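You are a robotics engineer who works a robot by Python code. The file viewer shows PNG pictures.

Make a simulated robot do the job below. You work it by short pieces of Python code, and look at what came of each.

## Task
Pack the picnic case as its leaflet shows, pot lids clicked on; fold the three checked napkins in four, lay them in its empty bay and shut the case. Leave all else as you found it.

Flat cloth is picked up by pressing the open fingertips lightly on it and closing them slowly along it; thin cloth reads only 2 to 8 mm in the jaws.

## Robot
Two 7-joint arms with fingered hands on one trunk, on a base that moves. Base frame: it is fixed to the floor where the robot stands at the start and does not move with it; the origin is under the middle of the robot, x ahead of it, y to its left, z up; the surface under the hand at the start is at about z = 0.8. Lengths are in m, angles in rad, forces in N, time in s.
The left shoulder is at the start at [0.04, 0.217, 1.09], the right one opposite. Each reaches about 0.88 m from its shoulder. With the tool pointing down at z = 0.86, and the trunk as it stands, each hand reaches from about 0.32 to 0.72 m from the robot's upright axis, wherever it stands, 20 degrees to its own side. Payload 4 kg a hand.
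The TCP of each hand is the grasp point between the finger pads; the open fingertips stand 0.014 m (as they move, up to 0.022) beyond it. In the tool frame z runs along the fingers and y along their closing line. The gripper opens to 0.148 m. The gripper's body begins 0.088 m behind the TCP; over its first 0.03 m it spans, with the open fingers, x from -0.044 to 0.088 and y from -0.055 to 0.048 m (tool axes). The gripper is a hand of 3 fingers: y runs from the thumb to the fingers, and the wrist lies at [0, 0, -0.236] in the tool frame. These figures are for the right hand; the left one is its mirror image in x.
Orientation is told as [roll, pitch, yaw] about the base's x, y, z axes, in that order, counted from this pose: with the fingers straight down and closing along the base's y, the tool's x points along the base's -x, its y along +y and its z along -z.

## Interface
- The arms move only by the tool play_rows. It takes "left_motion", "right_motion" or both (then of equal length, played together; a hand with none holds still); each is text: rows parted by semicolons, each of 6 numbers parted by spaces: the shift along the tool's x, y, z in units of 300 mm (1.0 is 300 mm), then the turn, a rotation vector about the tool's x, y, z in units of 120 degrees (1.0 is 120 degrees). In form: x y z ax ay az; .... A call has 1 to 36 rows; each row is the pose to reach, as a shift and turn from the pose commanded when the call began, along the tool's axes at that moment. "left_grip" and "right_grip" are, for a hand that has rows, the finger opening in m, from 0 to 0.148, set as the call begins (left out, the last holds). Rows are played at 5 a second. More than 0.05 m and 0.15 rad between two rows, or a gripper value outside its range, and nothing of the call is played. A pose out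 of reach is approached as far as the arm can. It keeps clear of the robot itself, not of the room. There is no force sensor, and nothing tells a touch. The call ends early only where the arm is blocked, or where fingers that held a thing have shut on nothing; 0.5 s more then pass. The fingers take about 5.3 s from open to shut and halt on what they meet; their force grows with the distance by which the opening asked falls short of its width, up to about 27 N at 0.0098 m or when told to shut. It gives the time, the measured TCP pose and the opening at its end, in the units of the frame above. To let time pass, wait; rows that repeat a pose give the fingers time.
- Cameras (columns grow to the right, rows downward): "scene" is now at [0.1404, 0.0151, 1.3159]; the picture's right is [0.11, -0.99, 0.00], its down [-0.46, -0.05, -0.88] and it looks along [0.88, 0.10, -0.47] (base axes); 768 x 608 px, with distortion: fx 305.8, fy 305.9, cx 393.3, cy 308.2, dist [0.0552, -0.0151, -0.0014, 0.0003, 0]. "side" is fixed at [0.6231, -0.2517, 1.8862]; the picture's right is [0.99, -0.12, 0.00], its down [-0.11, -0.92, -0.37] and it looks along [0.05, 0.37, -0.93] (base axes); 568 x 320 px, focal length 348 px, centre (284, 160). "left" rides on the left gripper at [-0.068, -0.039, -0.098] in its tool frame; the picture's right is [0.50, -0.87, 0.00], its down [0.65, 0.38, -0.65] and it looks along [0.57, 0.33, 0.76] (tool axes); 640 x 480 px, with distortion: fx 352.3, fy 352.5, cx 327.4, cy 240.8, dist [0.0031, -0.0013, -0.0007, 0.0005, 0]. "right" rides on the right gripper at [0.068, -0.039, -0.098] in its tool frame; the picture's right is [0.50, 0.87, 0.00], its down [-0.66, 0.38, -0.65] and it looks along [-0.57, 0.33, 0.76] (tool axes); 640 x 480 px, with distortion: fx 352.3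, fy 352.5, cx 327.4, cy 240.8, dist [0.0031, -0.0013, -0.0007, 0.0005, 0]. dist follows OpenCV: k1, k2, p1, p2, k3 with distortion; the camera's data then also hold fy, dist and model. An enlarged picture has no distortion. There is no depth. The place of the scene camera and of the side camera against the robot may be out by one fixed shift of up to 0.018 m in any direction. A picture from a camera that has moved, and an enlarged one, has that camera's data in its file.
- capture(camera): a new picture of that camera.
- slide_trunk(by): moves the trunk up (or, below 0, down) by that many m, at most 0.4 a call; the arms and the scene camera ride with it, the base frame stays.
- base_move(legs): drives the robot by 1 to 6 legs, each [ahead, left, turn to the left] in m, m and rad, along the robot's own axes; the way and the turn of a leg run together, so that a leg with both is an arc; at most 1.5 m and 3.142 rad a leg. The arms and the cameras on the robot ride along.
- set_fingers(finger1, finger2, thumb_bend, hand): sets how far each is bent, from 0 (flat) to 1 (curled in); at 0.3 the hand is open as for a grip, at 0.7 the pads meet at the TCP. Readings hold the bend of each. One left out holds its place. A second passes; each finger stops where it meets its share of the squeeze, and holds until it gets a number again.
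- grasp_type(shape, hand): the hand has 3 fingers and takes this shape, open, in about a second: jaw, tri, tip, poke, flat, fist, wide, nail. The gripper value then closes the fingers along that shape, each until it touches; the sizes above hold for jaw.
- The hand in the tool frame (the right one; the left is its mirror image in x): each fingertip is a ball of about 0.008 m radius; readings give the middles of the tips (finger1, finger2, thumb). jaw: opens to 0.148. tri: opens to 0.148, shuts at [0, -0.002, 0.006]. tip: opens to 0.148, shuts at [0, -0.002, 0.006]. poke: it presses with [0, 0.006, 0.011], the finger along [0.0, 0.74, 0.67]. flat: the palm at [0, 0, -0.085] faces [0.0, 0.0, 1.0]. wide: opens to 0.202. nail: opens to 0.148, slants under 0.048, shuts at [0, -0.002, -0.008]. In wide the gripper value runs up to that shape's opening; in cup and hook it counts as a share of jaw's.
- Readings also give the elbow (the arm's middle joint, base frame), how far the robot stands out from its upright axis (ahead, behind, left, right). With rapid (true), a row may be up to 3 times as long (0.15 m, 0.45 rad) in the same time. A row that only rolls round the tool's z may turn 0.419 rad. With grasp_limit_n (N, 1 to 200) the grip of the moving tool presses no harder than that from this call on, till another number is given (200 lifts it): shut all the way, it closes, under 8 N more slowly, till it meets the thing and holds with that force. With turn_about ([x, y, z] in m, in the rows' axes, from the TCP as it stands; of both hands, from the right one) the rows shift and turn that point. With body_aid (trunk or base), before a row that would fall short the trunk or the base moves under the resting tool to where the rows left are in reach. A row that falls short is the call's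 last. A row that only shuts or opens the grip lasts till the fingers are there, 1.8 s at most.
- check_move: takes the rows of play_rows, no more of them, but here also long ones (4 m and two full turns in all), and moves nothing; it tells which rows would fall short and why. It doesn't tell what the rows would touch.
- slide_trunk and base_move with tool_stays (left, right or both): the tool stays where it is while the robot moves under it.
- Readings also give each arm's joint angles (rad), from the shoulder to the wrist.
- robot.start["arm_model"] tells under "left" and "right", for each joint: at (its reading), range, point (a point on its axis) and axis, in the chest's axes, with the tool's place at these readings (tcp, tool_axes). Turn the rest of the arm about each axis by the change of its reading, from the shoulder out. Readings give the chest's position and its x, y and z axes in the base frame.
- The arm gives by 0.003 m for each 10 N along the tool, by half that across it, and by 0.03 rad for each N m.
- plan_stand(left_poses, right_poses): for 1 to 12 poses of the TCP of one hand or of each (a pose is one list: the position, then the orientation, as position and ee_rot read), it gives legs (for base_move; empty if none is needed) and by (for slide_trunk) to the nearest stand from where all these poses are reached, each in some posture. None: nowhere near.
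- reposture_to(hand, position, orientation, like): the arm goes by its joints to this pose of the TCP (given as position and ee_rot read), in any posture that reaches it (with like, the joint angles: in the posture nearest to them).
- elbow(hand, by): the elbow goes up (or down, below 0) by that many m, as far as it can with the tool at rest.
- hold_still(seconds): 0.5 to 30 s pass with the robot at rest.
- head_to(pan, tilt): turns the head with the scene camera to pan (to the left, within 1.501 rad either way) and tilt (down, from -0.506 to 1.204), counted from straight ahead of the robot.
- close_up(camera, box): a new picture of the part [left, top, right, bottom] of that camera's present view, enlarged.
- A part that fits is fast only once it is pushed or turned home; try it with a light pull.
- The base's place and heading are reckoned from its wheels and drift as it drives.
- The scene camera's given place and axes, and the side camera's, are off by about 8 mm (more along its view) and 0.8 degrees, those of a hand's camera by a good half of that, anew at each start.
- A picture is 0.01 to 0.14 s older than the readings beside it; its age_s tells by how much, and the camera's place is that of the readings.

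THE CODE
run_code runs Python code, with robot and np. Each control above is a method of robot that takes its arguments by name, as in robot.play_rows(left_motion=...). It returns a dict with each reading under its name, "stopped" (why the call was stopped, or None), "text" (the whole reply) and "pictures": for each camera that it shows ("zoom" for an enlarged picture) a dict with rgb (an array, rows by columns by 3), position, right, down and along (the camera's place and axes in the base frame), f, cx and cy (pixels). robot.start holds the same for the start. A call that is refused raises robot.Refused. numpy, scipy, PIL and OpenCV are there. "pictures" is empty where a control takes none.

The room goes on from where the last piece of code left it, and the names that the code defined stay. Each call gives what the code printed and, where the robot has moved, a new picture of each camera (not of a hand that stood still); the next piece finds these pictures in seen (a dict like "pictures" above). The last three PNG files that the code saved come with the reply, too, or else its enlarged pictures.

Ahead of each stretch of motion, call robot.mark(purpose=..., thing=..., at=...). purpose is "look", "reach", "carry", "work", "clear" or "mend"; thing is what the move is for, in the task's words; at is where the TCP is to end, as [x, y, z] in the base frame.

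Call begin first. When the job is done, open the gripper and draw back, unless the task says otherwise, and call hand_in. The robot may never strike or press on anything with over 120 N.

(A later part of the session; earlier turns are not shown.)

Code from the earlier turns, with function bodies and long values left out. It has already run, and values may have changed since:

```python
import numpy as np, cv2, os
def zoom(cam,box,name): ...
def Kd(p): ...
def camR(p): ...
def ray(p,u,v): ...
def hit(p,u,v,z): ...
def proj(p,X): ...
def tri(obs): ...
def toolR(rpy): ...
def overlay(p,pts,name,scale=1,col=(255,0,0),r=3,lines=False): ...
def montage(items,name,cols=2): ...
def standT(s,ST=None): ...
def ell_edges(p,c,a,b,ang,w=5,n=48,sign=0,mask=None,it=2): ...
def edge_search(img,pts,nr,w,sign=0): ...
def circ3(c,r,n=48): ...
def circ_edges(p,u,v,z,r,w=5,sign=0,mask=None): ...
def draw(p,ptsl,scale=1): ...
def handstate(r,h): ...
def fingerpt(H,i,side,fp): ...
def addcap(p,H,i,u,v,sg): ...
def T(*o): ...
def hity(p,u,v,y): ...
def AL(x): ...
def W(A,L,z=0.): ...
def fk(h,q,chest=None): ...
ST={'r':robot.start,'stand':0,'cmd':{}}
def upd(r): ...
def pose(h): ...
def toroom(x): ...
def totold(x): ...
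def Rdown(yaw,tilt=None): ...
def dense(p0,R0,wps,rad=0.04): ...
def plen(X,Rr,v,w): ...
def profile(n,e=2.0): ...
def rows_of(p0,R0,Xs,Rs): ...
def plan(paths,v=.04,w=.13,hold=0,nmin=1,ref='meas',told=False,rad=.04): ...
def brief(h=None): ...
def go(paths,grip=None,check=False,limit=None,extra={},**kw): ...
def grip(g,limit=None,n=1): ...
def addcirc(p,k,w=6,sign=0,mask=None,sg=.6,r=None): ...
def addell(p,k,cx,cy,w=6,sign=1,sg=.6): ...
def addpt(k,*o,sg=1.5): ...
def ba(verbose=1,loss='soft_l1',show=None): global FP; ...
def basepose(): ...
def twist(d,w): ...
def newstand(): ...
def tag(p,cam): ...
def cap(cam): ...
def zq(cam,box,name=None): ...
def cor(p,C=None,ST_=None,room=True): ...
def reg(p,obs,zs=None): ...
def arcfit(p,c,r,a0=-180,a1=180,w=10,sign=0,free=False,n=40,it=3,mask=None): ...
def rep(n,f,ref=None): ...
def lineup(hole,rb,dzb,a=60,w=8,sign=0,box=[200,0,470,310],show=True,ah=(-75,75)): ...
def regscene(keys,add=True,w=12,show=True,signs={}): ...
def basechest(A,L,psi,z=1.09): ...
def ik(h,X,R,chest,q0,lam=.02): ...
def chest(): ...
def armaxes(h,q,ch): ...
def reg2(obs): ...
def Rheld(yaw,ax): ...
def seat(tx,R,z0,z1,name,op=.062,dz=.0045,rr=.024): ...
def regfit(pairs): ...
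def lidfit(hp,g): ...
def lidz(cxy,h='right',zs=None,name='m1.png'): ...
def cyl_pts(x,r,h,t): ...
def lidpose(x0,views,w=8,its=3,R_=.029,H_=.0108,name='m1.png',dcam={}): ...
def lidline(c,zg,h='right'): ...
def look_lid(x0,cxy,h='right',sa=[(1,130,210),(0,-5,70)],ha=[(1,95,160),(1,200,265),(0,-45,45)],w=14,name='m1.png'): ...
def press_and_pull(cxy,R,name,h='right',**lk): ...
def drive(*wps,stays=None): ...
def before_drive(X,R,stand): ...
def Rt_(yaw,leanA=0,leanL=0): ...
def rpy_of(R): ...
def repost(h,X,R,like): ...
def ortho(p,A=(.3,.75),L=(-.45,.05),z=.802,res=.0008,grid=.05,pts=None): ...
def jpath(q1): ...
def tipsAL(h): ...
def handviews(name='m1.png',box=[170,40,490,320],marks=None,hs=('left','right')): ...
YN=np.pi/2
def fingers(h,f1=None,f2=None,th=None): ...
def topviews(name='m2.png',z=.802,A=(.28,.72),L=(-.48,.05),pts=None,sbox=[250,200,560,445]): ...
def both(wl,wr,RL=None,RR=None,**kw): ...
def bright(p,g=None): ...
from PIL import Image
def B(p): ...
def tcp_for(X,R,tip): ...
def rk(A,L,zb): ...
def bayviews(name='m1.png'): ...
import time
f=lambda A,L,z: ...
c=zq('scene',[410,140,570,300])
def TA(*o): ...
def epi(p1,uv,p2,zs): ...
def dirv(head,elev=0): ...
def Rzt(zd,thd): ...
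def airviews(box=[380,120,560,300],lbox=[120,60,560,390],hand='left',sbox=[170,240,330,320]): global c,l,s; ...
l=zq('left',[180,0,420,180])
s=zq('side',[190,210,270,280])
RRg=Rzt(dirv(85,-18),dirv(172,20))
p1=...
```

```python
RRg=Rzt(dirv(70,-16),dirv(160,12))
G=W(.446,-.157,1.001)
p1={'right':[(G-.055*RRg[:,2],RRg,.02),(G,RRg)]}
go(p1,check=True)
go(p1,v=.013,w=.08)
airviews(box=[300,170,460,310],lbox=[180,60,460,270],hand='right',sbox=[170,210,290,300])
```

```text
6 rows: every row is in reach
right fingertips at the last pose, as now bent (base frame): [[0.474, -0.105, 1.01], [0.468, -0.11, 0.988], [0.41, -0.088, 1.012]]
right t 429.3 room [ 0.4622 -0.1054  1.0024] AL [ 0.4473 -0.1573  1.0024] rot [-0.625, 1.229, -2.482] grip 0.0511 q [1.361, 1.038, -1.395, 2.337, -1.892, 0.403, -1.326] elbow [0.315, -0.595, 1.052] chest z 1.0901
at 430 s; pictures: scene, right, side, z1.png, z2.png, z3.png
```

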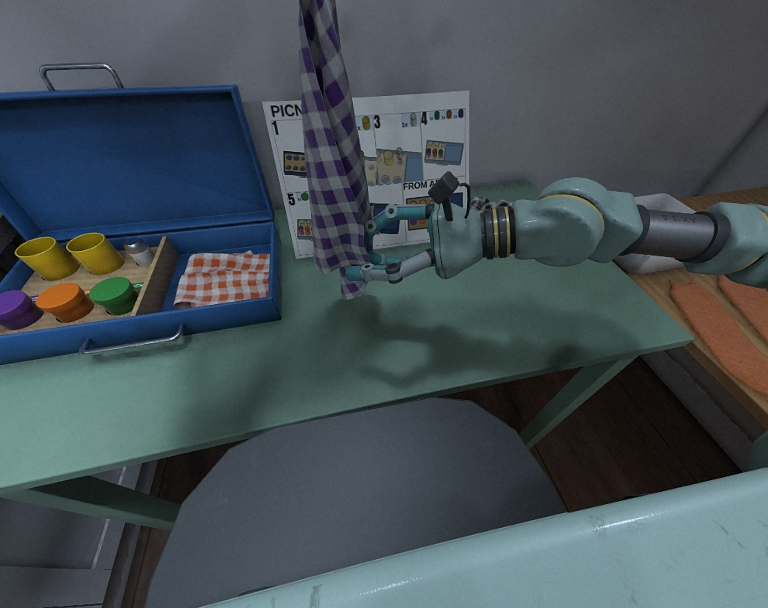

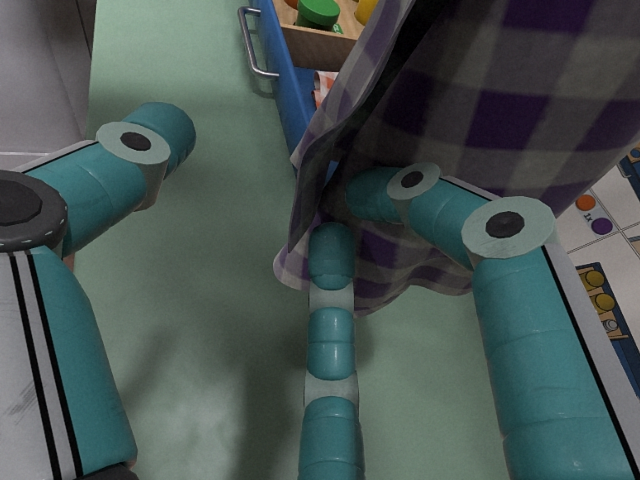

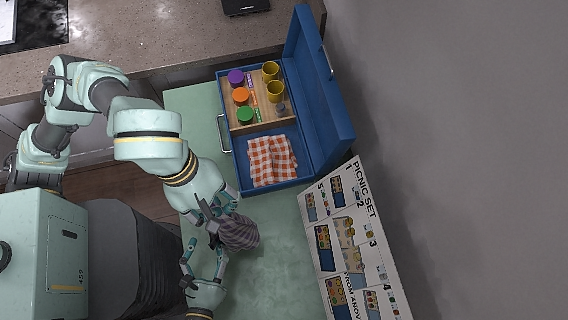

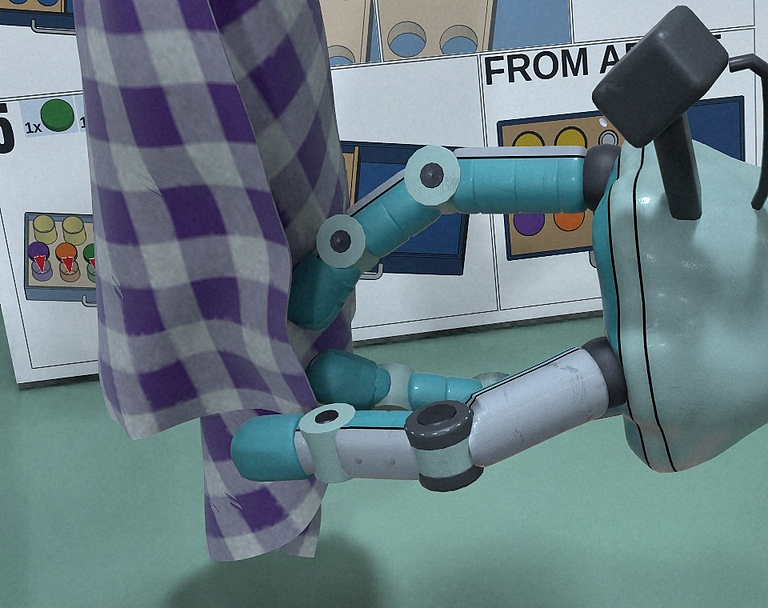

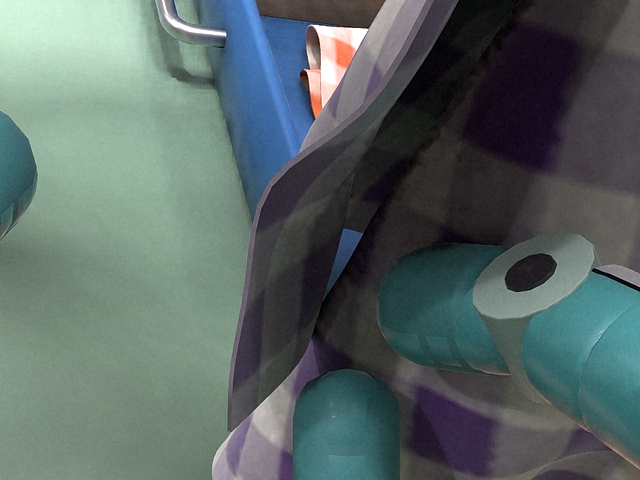

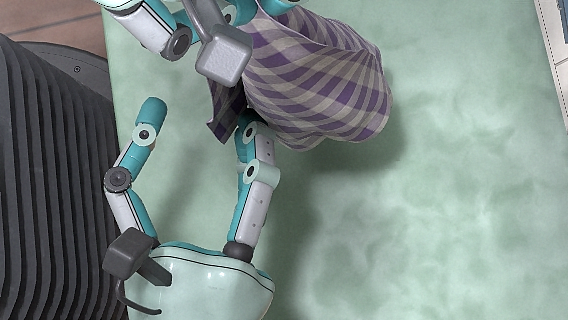

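```python
def intool(h,X):
    p,R=pose(h);return np.round(R.T@(totold(X)-p),4)
Xt,res=T((l,228,431),(s,224,143));print(AL(Xt),res,intool('right',Xt))
Xk,res=T((l,266,188),(s,207,124),(c,293,290));print(AL(Xk),res,intool('right',Xk))
Xe,res=T((l,312,335),(s,243,113));print(AL(Xe),res,intool('right',Xe))
```

```text
[ 0.4342 -0.1569  0.9838] [0.0013, 0.0013] [-0.0212 -0.0083  0.001 ]
[ 0.4328 -0.148   1.0316] [0.0028, 0.0028, 0.0041] [ 0.0251 -0.0223 -0.0044]
[ 0.4515 -0.1403  0.9873] [0.0008, 0.0008] [-0.01    0.0001  0.0209]
at 430 s; pictures: none, as the robot has not moved
```

```python
G2=G+RRg@np.array([.005,-.008,.013])
go({'right':[(G2,RRg)]},v=.008)
l=zq('right',[180,60,460,270]);s=zq('side',[170,210,290,300]);Image.fromarray(B(l)).save('z1.png')
fingers('right',th=.74)
r=upd(robot.hold_still(seconds=.8));print(r['right_bend'],r['right_grip_width'])
c=zq('scene',[300,170,460,310]);l=zq('right',[180,60,460,270]);Image.fromarray(B(c)).save('z2.png');Image.fromarray(B(l)).save('z3.png')
```

```text
right t 431.9 room [ 0.4574 -0.0896  1.0034] AL [ 0.4442 -0.141   1.0034] rot [-0.613, 1.234, -2.461] grip 0.0511 q [1.335, 0.99, -1.36, 2.351, -2.019, 0.447, -1.227] elbow [0.327, -0.583, 1.045] chest z 1.0901
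right t 434.5 bend [0.67, 0.67, 0.64] tips [[0.0122, 0.0078, 0.0069], [-0.0119, 0.0065, 0.0056], [-0.0001, -0.0222, 0.0086]] w 0.0167 z 1.0032
[0.66, 0.66, 0.73] 0.0015
at 437 s; pictures: scene, right, side, z1.png, z2.png, z3.png
```

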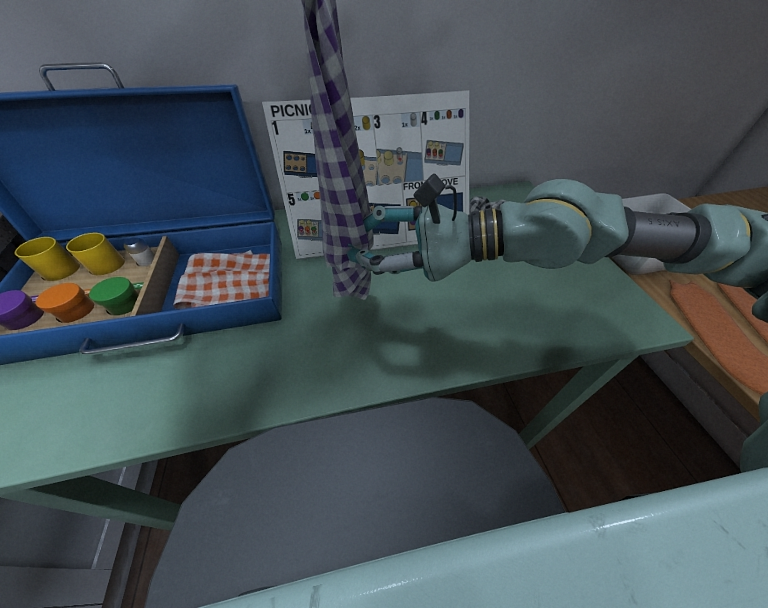

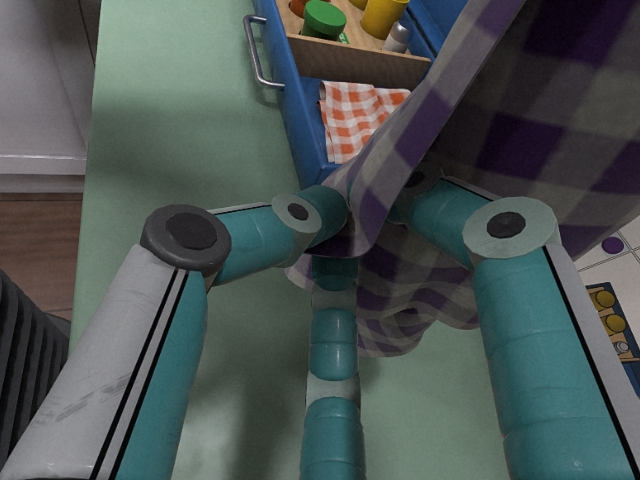

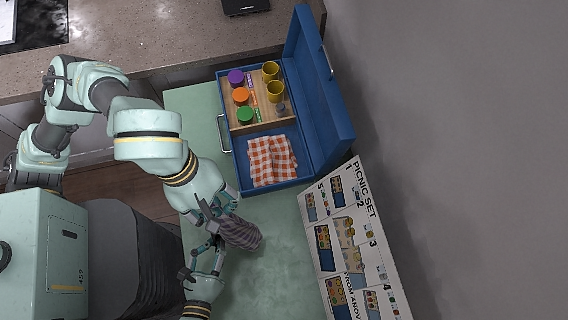

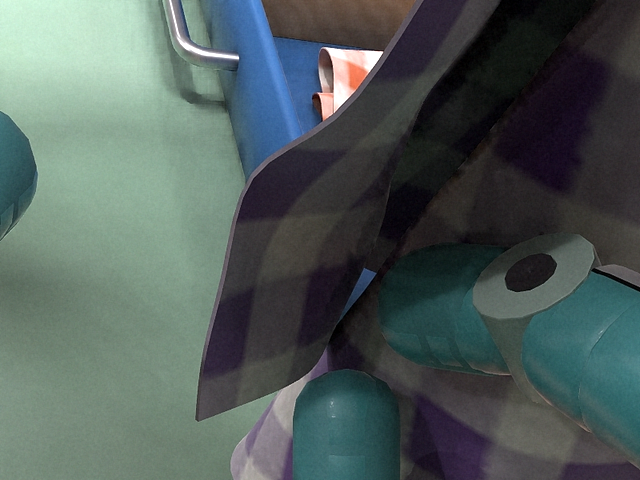

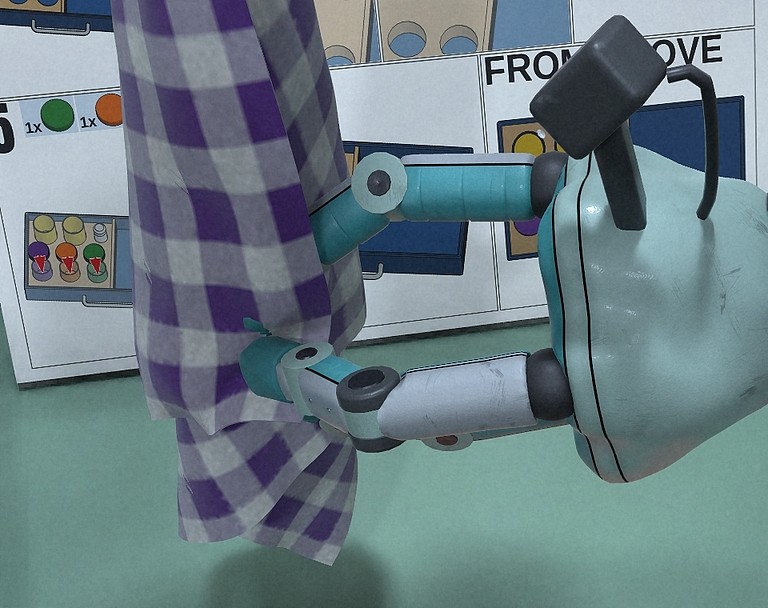

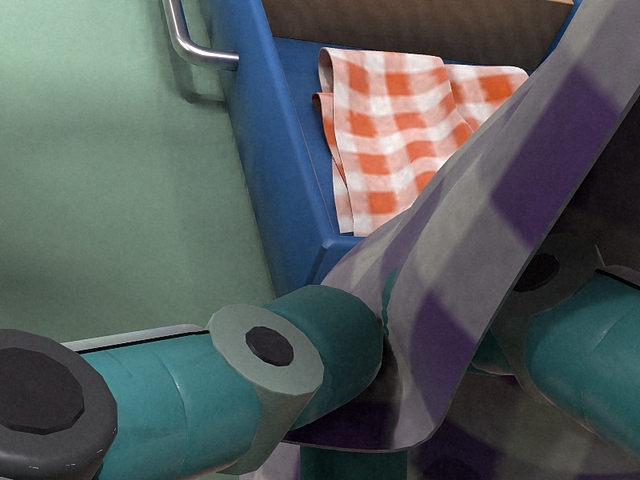

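```python
robot.mark(purpose='work',thing='purple checked napkin',at=[float(x) for x in W(.39,-.2,1.13)])
YR=YN+2.85
RLh=Rt_(YN,leanL=12);RRh=Rt_(YR,leanL=-18)
p1={'left':[(W(.465,-.10,1.22),Rt_(YN-1.0,leanL=12,leanA=-6),.05),(W(.39,-.07,1.13),RLh)],'right':[(W(.425,-.27,1.05),Rt_(YR,leanL=-48,leanA=-8),.05),(W(.39,-.33,1.13),RRh)]}
go(p1,check=True)
go(p1,v=.022,w=.13)
time.sleep(1.5)
airviews(box=[250,30,600,380],lbox=[120,0,560,330],hand='right',sbox=[150,190,330,320])
```

```text
20 rows: every row is in reach
left fingertips at the last pose, as now bent (base frame): [[0.39, -0.021, 1.121], [0.392, -0.045, 1.127], [0.402, -0.031, 1.127]]
right fingertips at the last pose, as now bent (base frame): [[0.433, -0.276, 1.128], [0.429, -0.299, 1.121], [0.42, -0.286, 1.129]]
left t 442.0 room [ 0.396  -0.0256  1.1297] AL [ 0.3905 -0.0705  1.1297] rot [-0.004, 0.213, 1.667] grip 0.0017 q [2.238, 0.476, -1.536, 1.845, -1.457, 1.824, 0.881] elbow [0.307, 0.281, 1.302] chest z 1.0913
right t 442.0 room [ 0.4247 -0.2828  1.1313] AL [ 0.3897 -0.3293  1.1313] rot [-0.092, 0.297, -1.775] grip 0.0013 q [2.213, 0.942, -1.531, 1.878, -1.569, 2.096, -2.492] elbow [0.296, -0.574, 1.236] chest z 1.0913
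at 444 s; pictures: scene, right, left, side, z1.png, z2.png, z3.png
```

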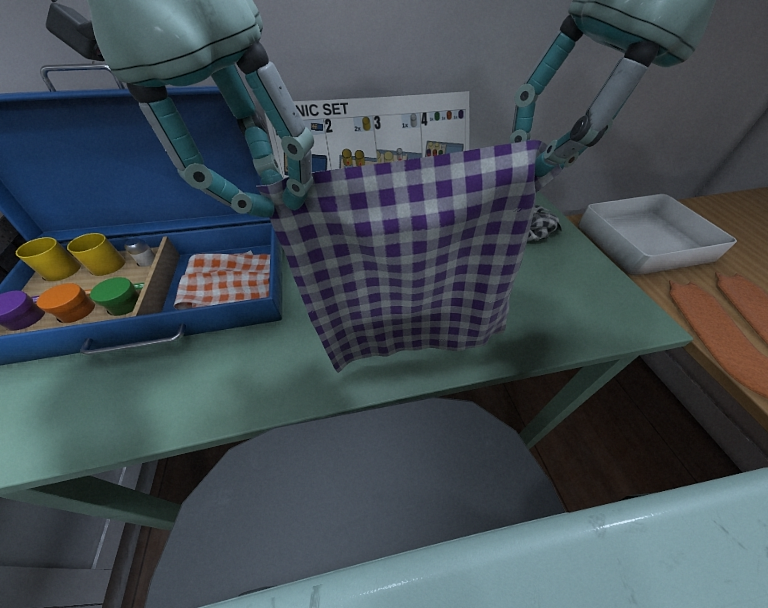

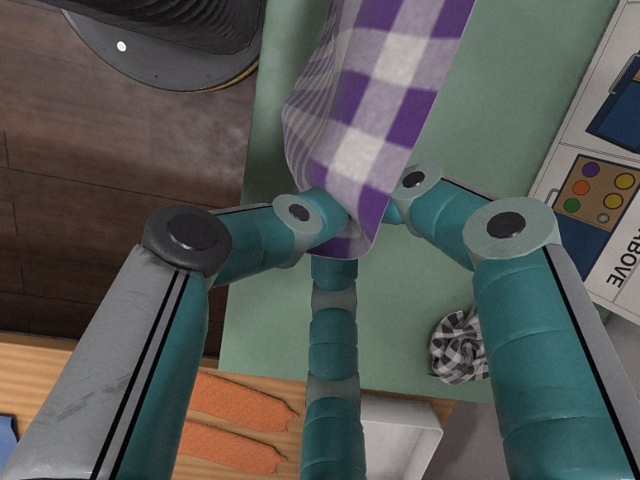

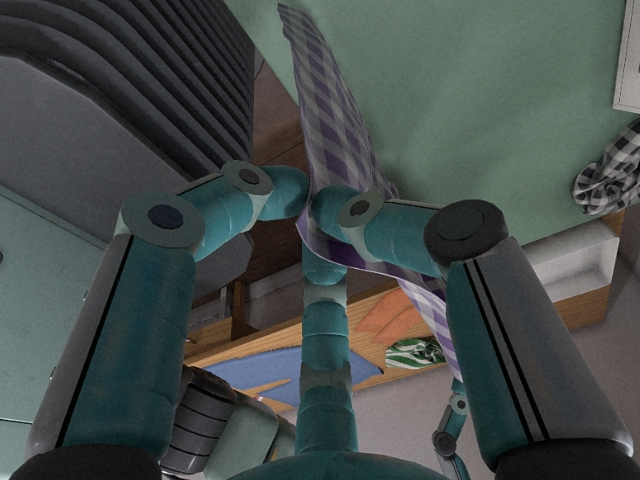

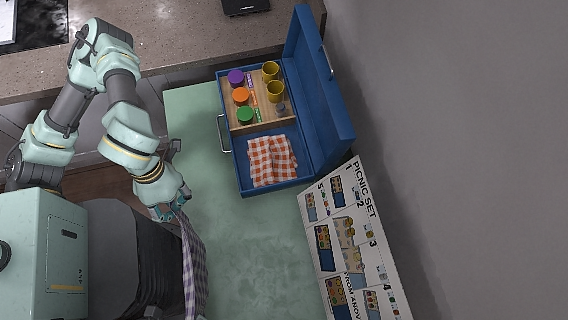

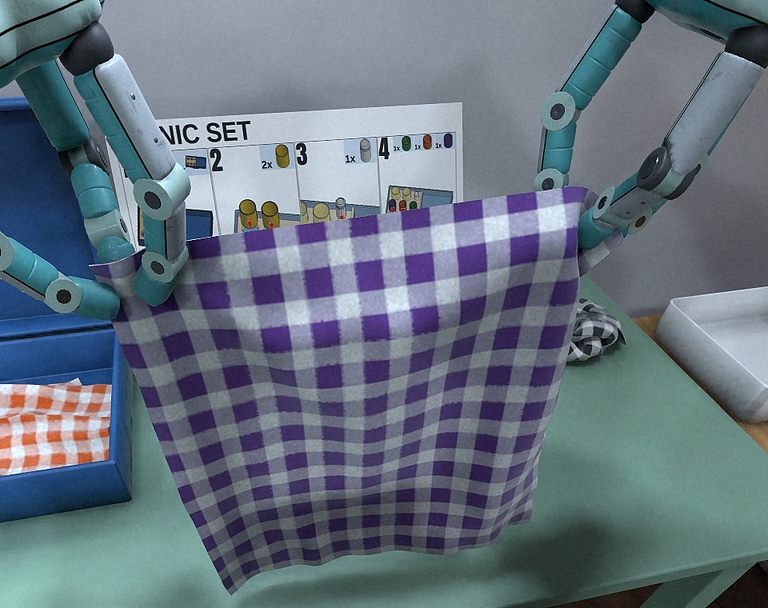

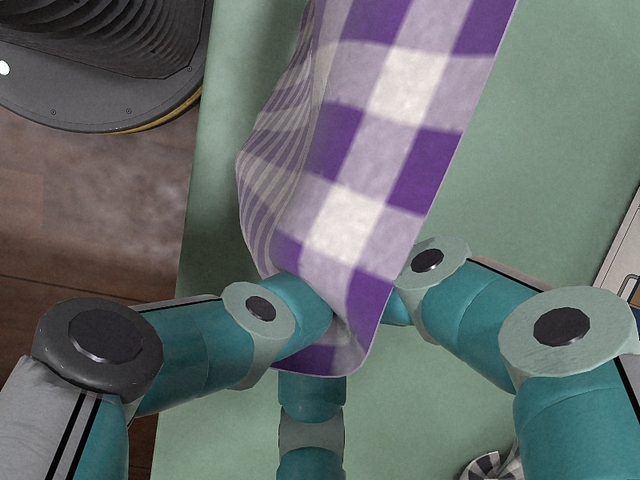

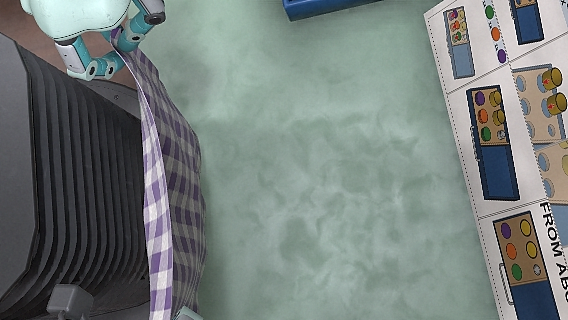

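```python
lf=cap('left');print('bl',TA((c,232,593),(lf,280,5)))
robot.mark(purpose='work',thing='purple checked napkin',at=[float(x) for x in W(.585,-.2,.95)])
LL,LR=-.07,-.333
RLh=Rt_(YN,leanL=10);RRh=Rt_(YR+.1,leanL=-12)
RL2=Rt_(YN,leanL=10,leanA=-8);RR2=Rt_(YR+.15,leanL=-12,leanA=-8)
p1={'left':[(W(.395,LL,1.108),RLh,.01),(W(.45,LL,1.075),RLh,.03),(W(.53,LL,1.005),RL2,.03),(W(.585,LL,.95),RL2)],
    'right':[(W(.395,LR,1.104),RRh,.01),(W(.45,LR,1.071),RRh,.03),(W(.53,LR,1.0),RR2,.03),(W(.585,LR,.945),RR2)]}
go(p1,check=True)
go(p1,v=.025)
topviews()
```

```text
bl (array([ 0.367, -0.085,  0.834]), array([0.0005, 0.0005]))
10 rows: every row is in reach
left fingertips at the last pose, as now bent (base frame): [[0.584, 0.0, 0.941], [0.586, -0.025, 0.945], [0.595, -0.011, 0.947]]
right fingertips at the last pose, as now bent (base frame): [[0.626, -0.26, 0.942], [0.626, -0.284, 0.937], [0.615, -0.272, 0.941]]
left t 447.8 room [ 0.5888 -0.0023  0.9497] AL [ 0.5847 -0.0693  0.9497] rot [-0.14, 0.176, 1.66] grip 0.0017 q [1.88, 0.37, -1.777, 1.51, -1.777, 1.524, 0.689] elbow [0.38, 0.25, 1.193] chest z 1.0913
right t 447.8 room [ 0.6195 -0.2647  0.9446] AL [ 0.5854 -0.3334  0.9446] rot [0.108, 0.223, -1.602] grip 0.0013 q [1.803, 0.745, -1.674, 1.541, -1.854, 1.66, -2.735] elbow [0.383, -0.516, 1.155] chest z 1.0913
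at 448 s; pictures: scene, right, left, side, m2.png
```

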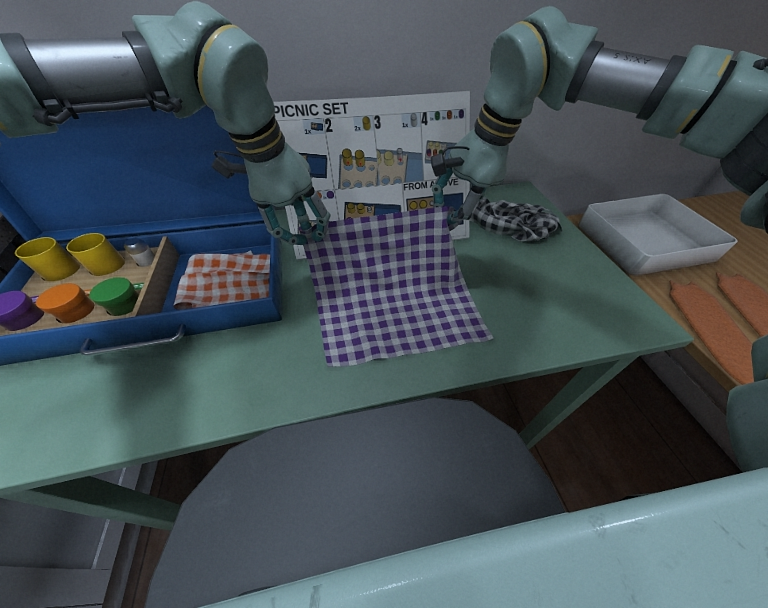

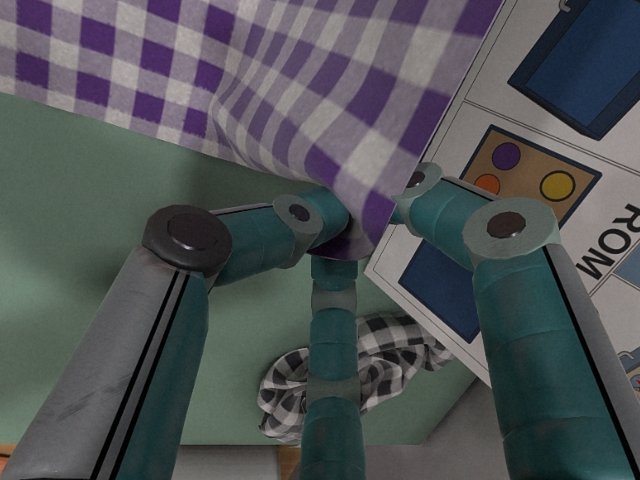

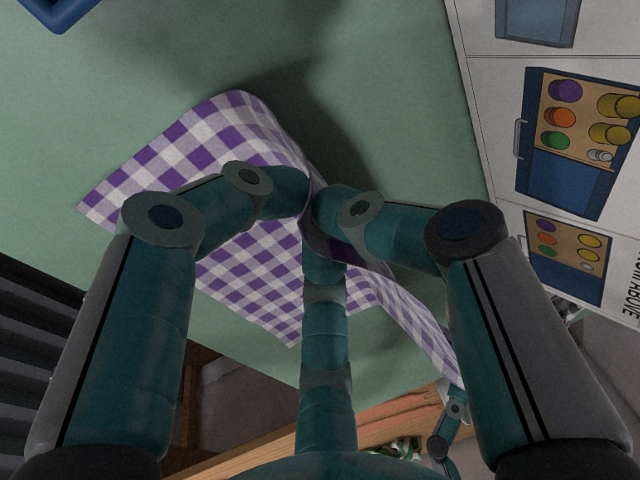

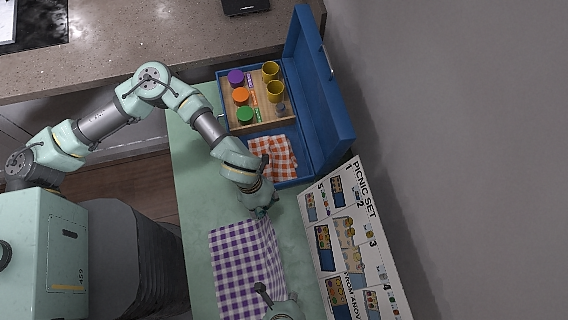

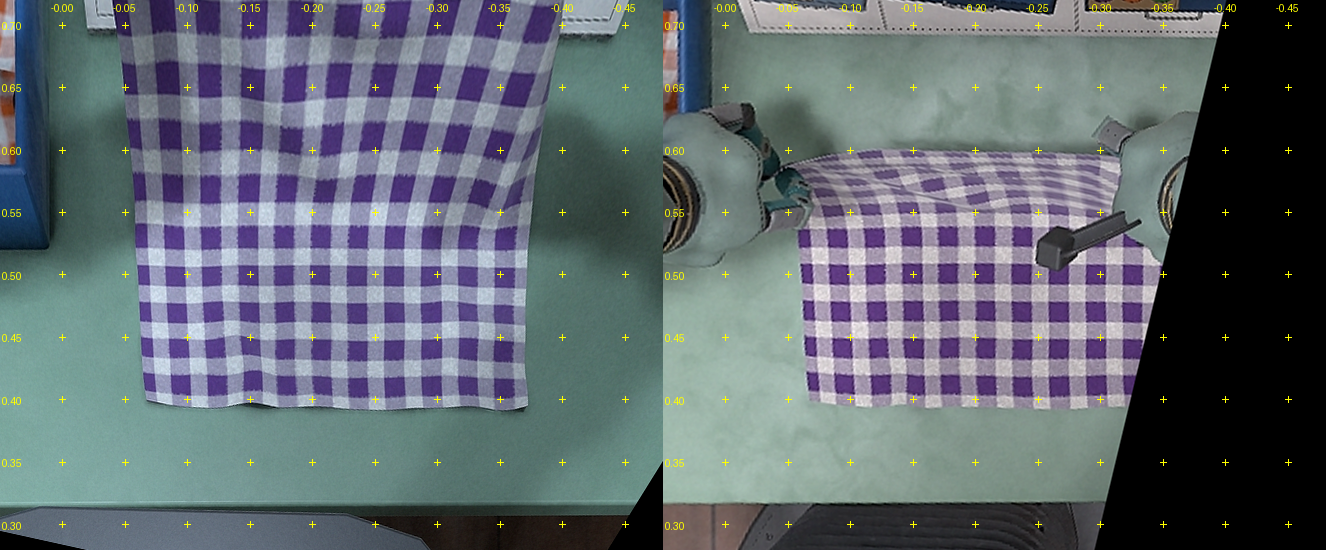

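```python
robot.mark(purpose='work',thing='purple checked napkin',at=[float(x) for x in W(.42,-.21,.83)])
YR2=YR+.1
fl=lambda a:Rt_(YN,leanL=6,leanA=a);fr=lambda a:Rt_(YR2,leanL=-8,leanA=a)
LL,LR=-.078,-.343
p1={'left':[(W(.53,-.075,.935),fl(-15),.03),(W(.465,LL,.895),fl(-24),.03),(W(.428,LL,.852),fl(-30),.015),(W(.418,LL,.832),fl(-30))],
    'right':[(W(.535,-.34,.928),fr(-15),.03),(W(.472,LR,.89),fr(-24),.03),(W(.436,LR,.85),fr(-30),.015),(W(.426,LR,.832),fr(-30))]}
go(p1,check=True)
go(p1,v=.02)
topviews()
```

```text
8 rows: every row is in reach
left fingertips at the last pose, as now bent (base frame): [[0.422, -0.024, 0.822], [0.424, -0.049, 0.824], [0.431, -0.035, 0.831]]
right fingertips at the last pose, as now bent (base frame): [[0.47, -0.286, 0.833], [0.47, -0.31, 0.828], [0.46, -0.297, 0.828]]
left t 451.2 room [ 0.4241 -0.0305  0.8324] AL [ 0.4179 -0.0785  0.8324] rot [-0.525, 0.096, 1.635] grip 0.0017 q [1.796, 0.243, -2.037, 2.424, -2.74, 1.676, 1.827] elbow [0.402, 0.2089, 1.158] chest z 1.0903
right t 451.2 room [ 0.4638 -0.2919  0.8306] AL [ 0.4276 -0.3427  0.8306] rot [0.492, 0.227, -1.606] grip 0.0013 q [1.552, 1.112, -1.81, 2.52, -2.728, 1.463, -1.843] elbow [0.296, -0.611, 1.081] chest z 1.0903
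at 451 s; pictures: scene, right, left, side, m2.png
```

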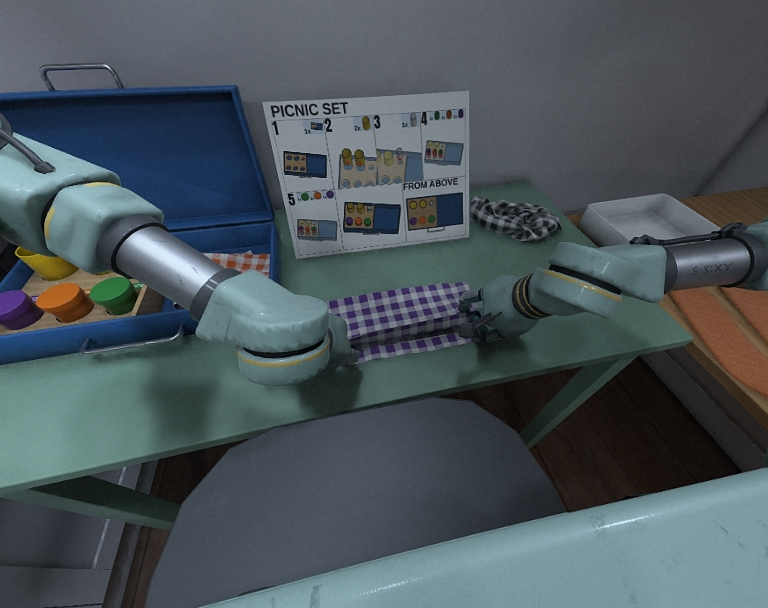

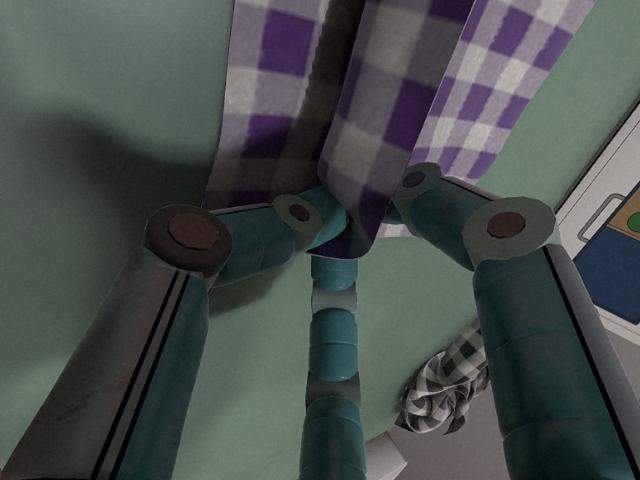

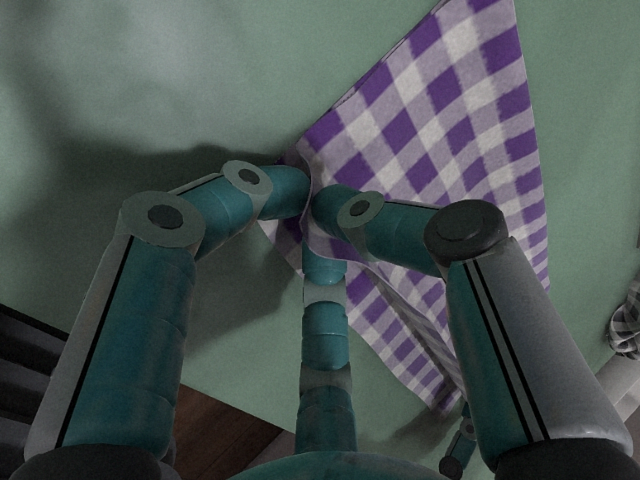

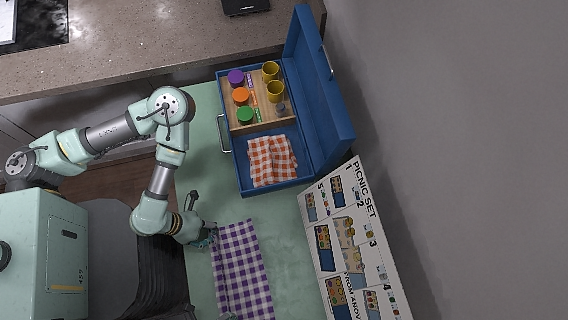

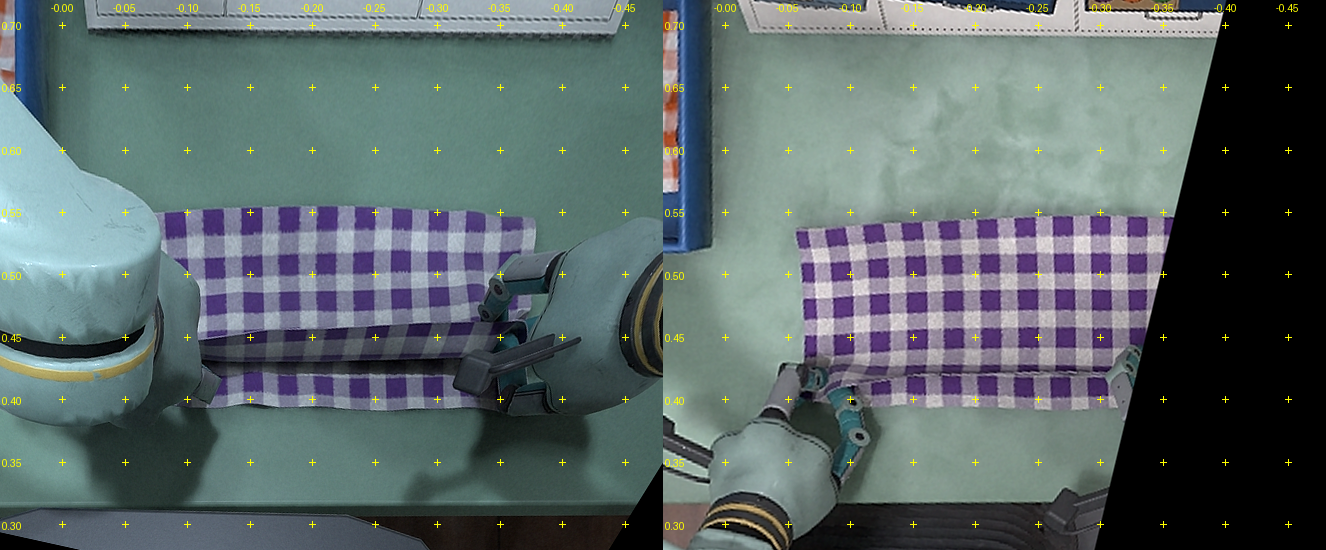

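```python
robot.mark(purpose='clear',thing='purple checked napkin',at=[float(x) for x in W(.40,-.21,.89)])
fingers('right',th=.50);fingers('left',th=.60)
p1={'left':[(W(.406,LL,.848),fl(-24),.012),(W(.405,LL-.01,.885),fl(-12))],
    'right':[(W(.414,LR,.85),fr(-22),.012),(W(.41,LR-.02,.89),fr(-12))]}
go(p1,check=True)
go(p1,v=.016,w=.08)
topviews()
```

```text
right t 452.7 bend [0.67, 0.67, 0.57] tips [[0.0126, 0.0072, 0.0068], [-0.0119, 0.0068, 0.006], [-0.0002, -0.0326, 0.006]] w 0.0266 z 0.8306
left t 454.6 bend [0.67, 0.67, 0.6] tips [[-0.0134, 0.0073, 0.0062], [0.0122, 0.0078, 0.0061], [0.0, -0.027, 0.0058]] w 0.0204 z 0.8326
5 rows: every row is in reach
left fingertips at the last pose, as now bent (base frame): [[0.408, -0.034, 0.876], [0.411, -0.059, 0.878], [0.442, -0.044, 0.884]]
right fingertips at the last pose, as now bent (base frame): [[0.453, -0.308, 0.884], [0.451, -0.332, 0.88], [0.403, -0.314, 0.873]]
left t 456.5 room [ 0.4131 -0.0411  0.8849] AL [ 0.4058 -0.0878  0.8849] rot [-0.211, 0.108, 1.658] grip 0.0204 q [1.855, 0.354, -1.798, 2.251, -2.128, 1.513, 1.499] elbow [0.385, 0.245, 1.185] chest z 1.0914
right t 456.5 room [ 0.4458 -0.3142  0.8861] AL [ 0.4071 -0.3628  0.8861] rot [0.187, 0.178, -1.653] grip 0.0386 q [1.772, 1.133, -1.719, 2.36, -2.114, 1.581, -2.194] elbow [0.288, -0.615, 1.124] chest z 1.0914
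at 457 s; pictures: scene, right, left, side, m2.png
```

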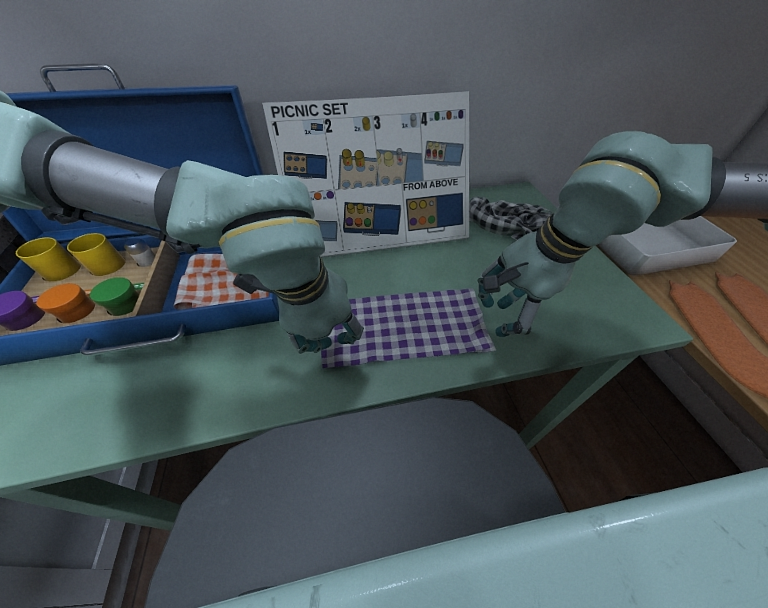

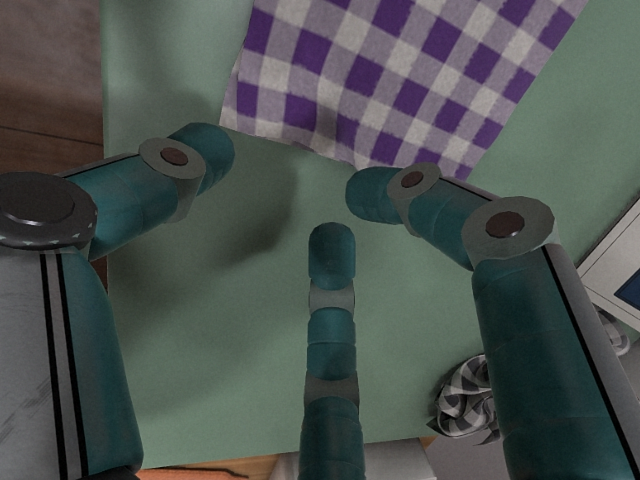

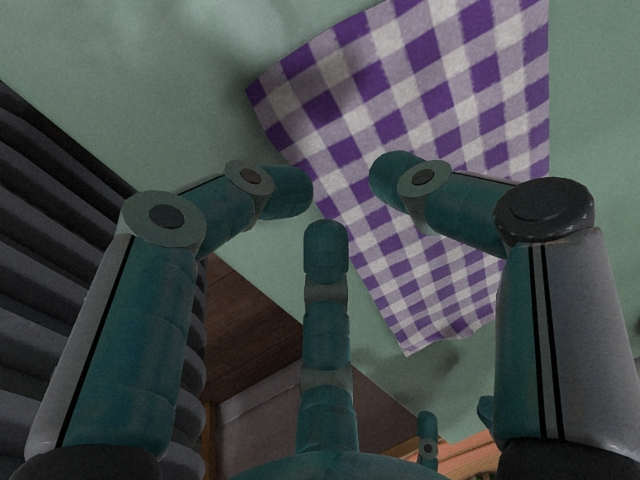

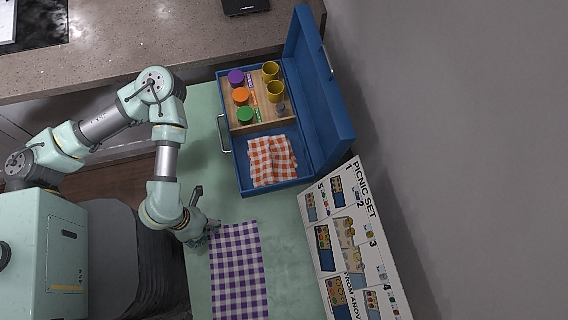

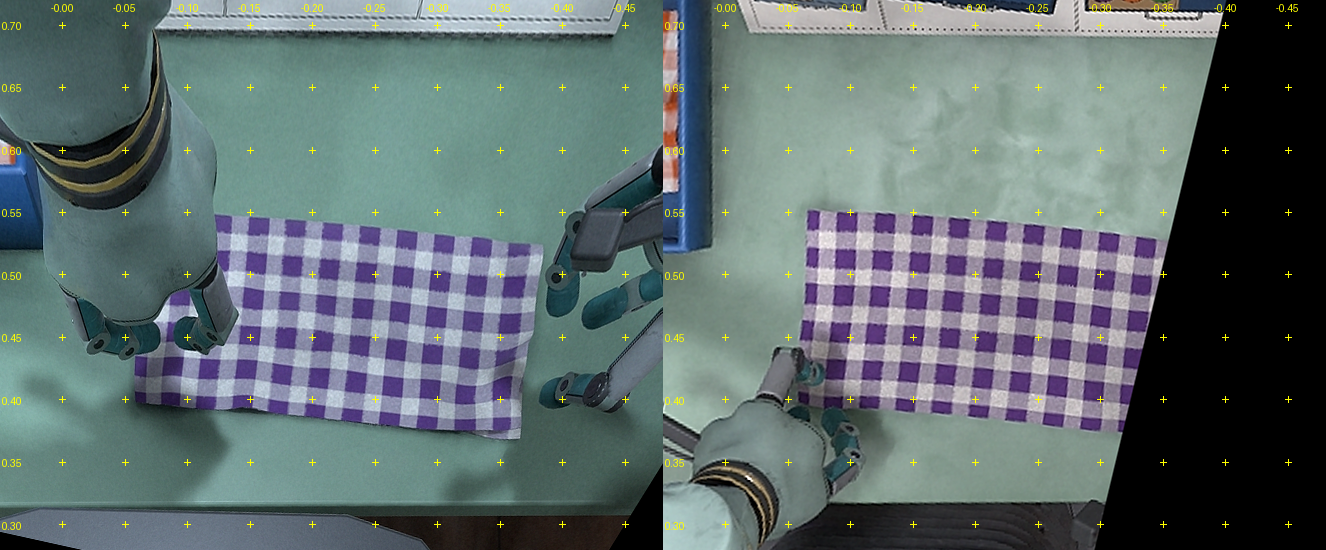

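```python
c=zq('scene',[460,180,575,260]);Image.fromarray(B(c)).save('z1.png')
ortho(c,(.62,.88),(-.74,-.44),.805,res=.0004).save('z2.png')
print(ST['r']['right_joint angles'])
```

```text
[1.772, 1.133, -1.719, 2.36, -2.114, 1.581, -2.194]
at 457 s; pictures: z1.png, z2.png
```

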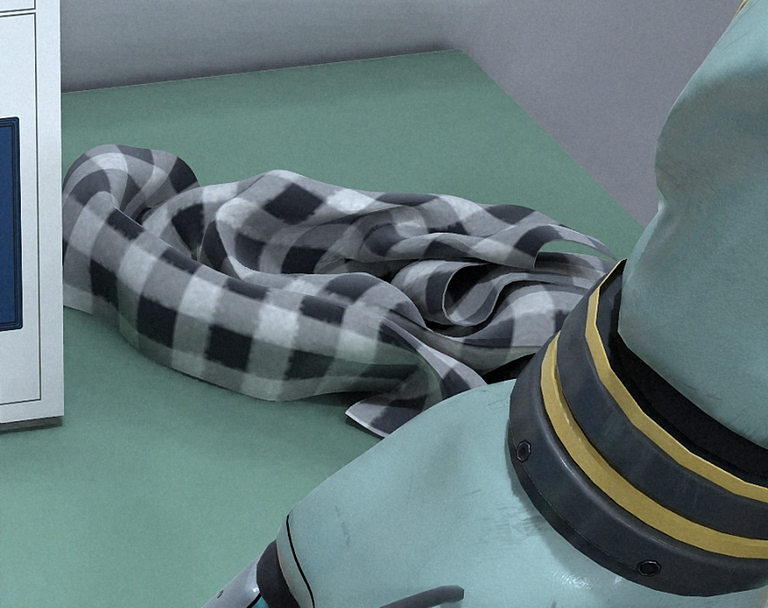

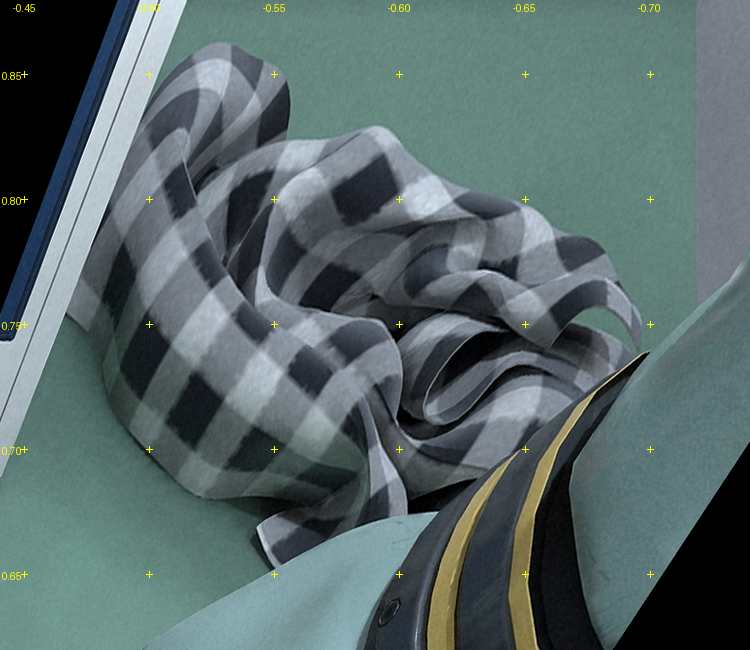

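```python
robot.mark(purpose='reach',thing='purple checked napkin',at=[float(x) for x in W(.462,-.195,.835)])
fingers('left',th=.36)
Rp=Rt_(-.09,leanL=.3)
p1={'left':[(W(.445,-.16,.885),Rt_(.5,leanA=-3),.03),(W(.462,-.195,.86),Rp,.01),(W(.462,-.195,.832),Rp)],
    'right':[(W(.47,-.44,.94),Rt_(YR2-.2,leanA=-15,leanL=-4),.04),(W(.58,-.51,.93),Rt_(YR2-.5,leanA=-22))]}
go(p1,check=True)
go(p1,v=.025,w=.13)
print(tipsAL('left'))
topviews()
c=zq('scene',[460,180,575,260]);Image.fromarray(B(c)).save('z1.png')
```

```text
left t 458.0 bend [0.67, 0.67, 0.39] tips [[-0.0134, 0.0072, 0.0064], [0.0122, 0.0078, 0.0061], [0.0003, -0.0701, 0.0063]] w 0.0627 z 0.8848
16 rows: every row is in reach
left fingertips at the last pose, as now bent (base frame): [[0.495, -0.14, 0.825], [0.47, -0.14, 0.825], [0.483, -0.217, 0.826]]
right fingertips at the last pose, as now bent (base frame): [[0.644, -0.443, 0.93], [0.632, -0.463, 0.925], [0.598, -0.424, 0.912]]
left t 461.9 room [ 0.4814 -0.1407  0.8319] AL [ 0.4623 -0.1945  0.8319] rot [-0.003, 0.004, 0.009] grip 0.068 q [1.801, -0.024, -1.946, 1.571, -1.73, 1.415, -0.536] elbow [0.412, 0.111, 1.164] chest z 1.0907
right t 461.9 room [ 0.6344 -0.4409  0.9304] AL [ 0.5802 -0.5102  0.9304] rot [0.305, 0.241, -2.124] grip 0.0386 q [1.822, 1.082, -1.733, 1.684, -2.117, 1.538, -2.307] elbow [0.301, -0.605, 1.136] chest z 1.0907
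[[ 0.4762 -0.1886  0.8254]
 [ 0.4508 -0.1857  0.8258]
 [ 0.4551 -0.2694  0.826 ]]
at 462 s; pictures: scene, right, left, side, m2.png, z1.png
```

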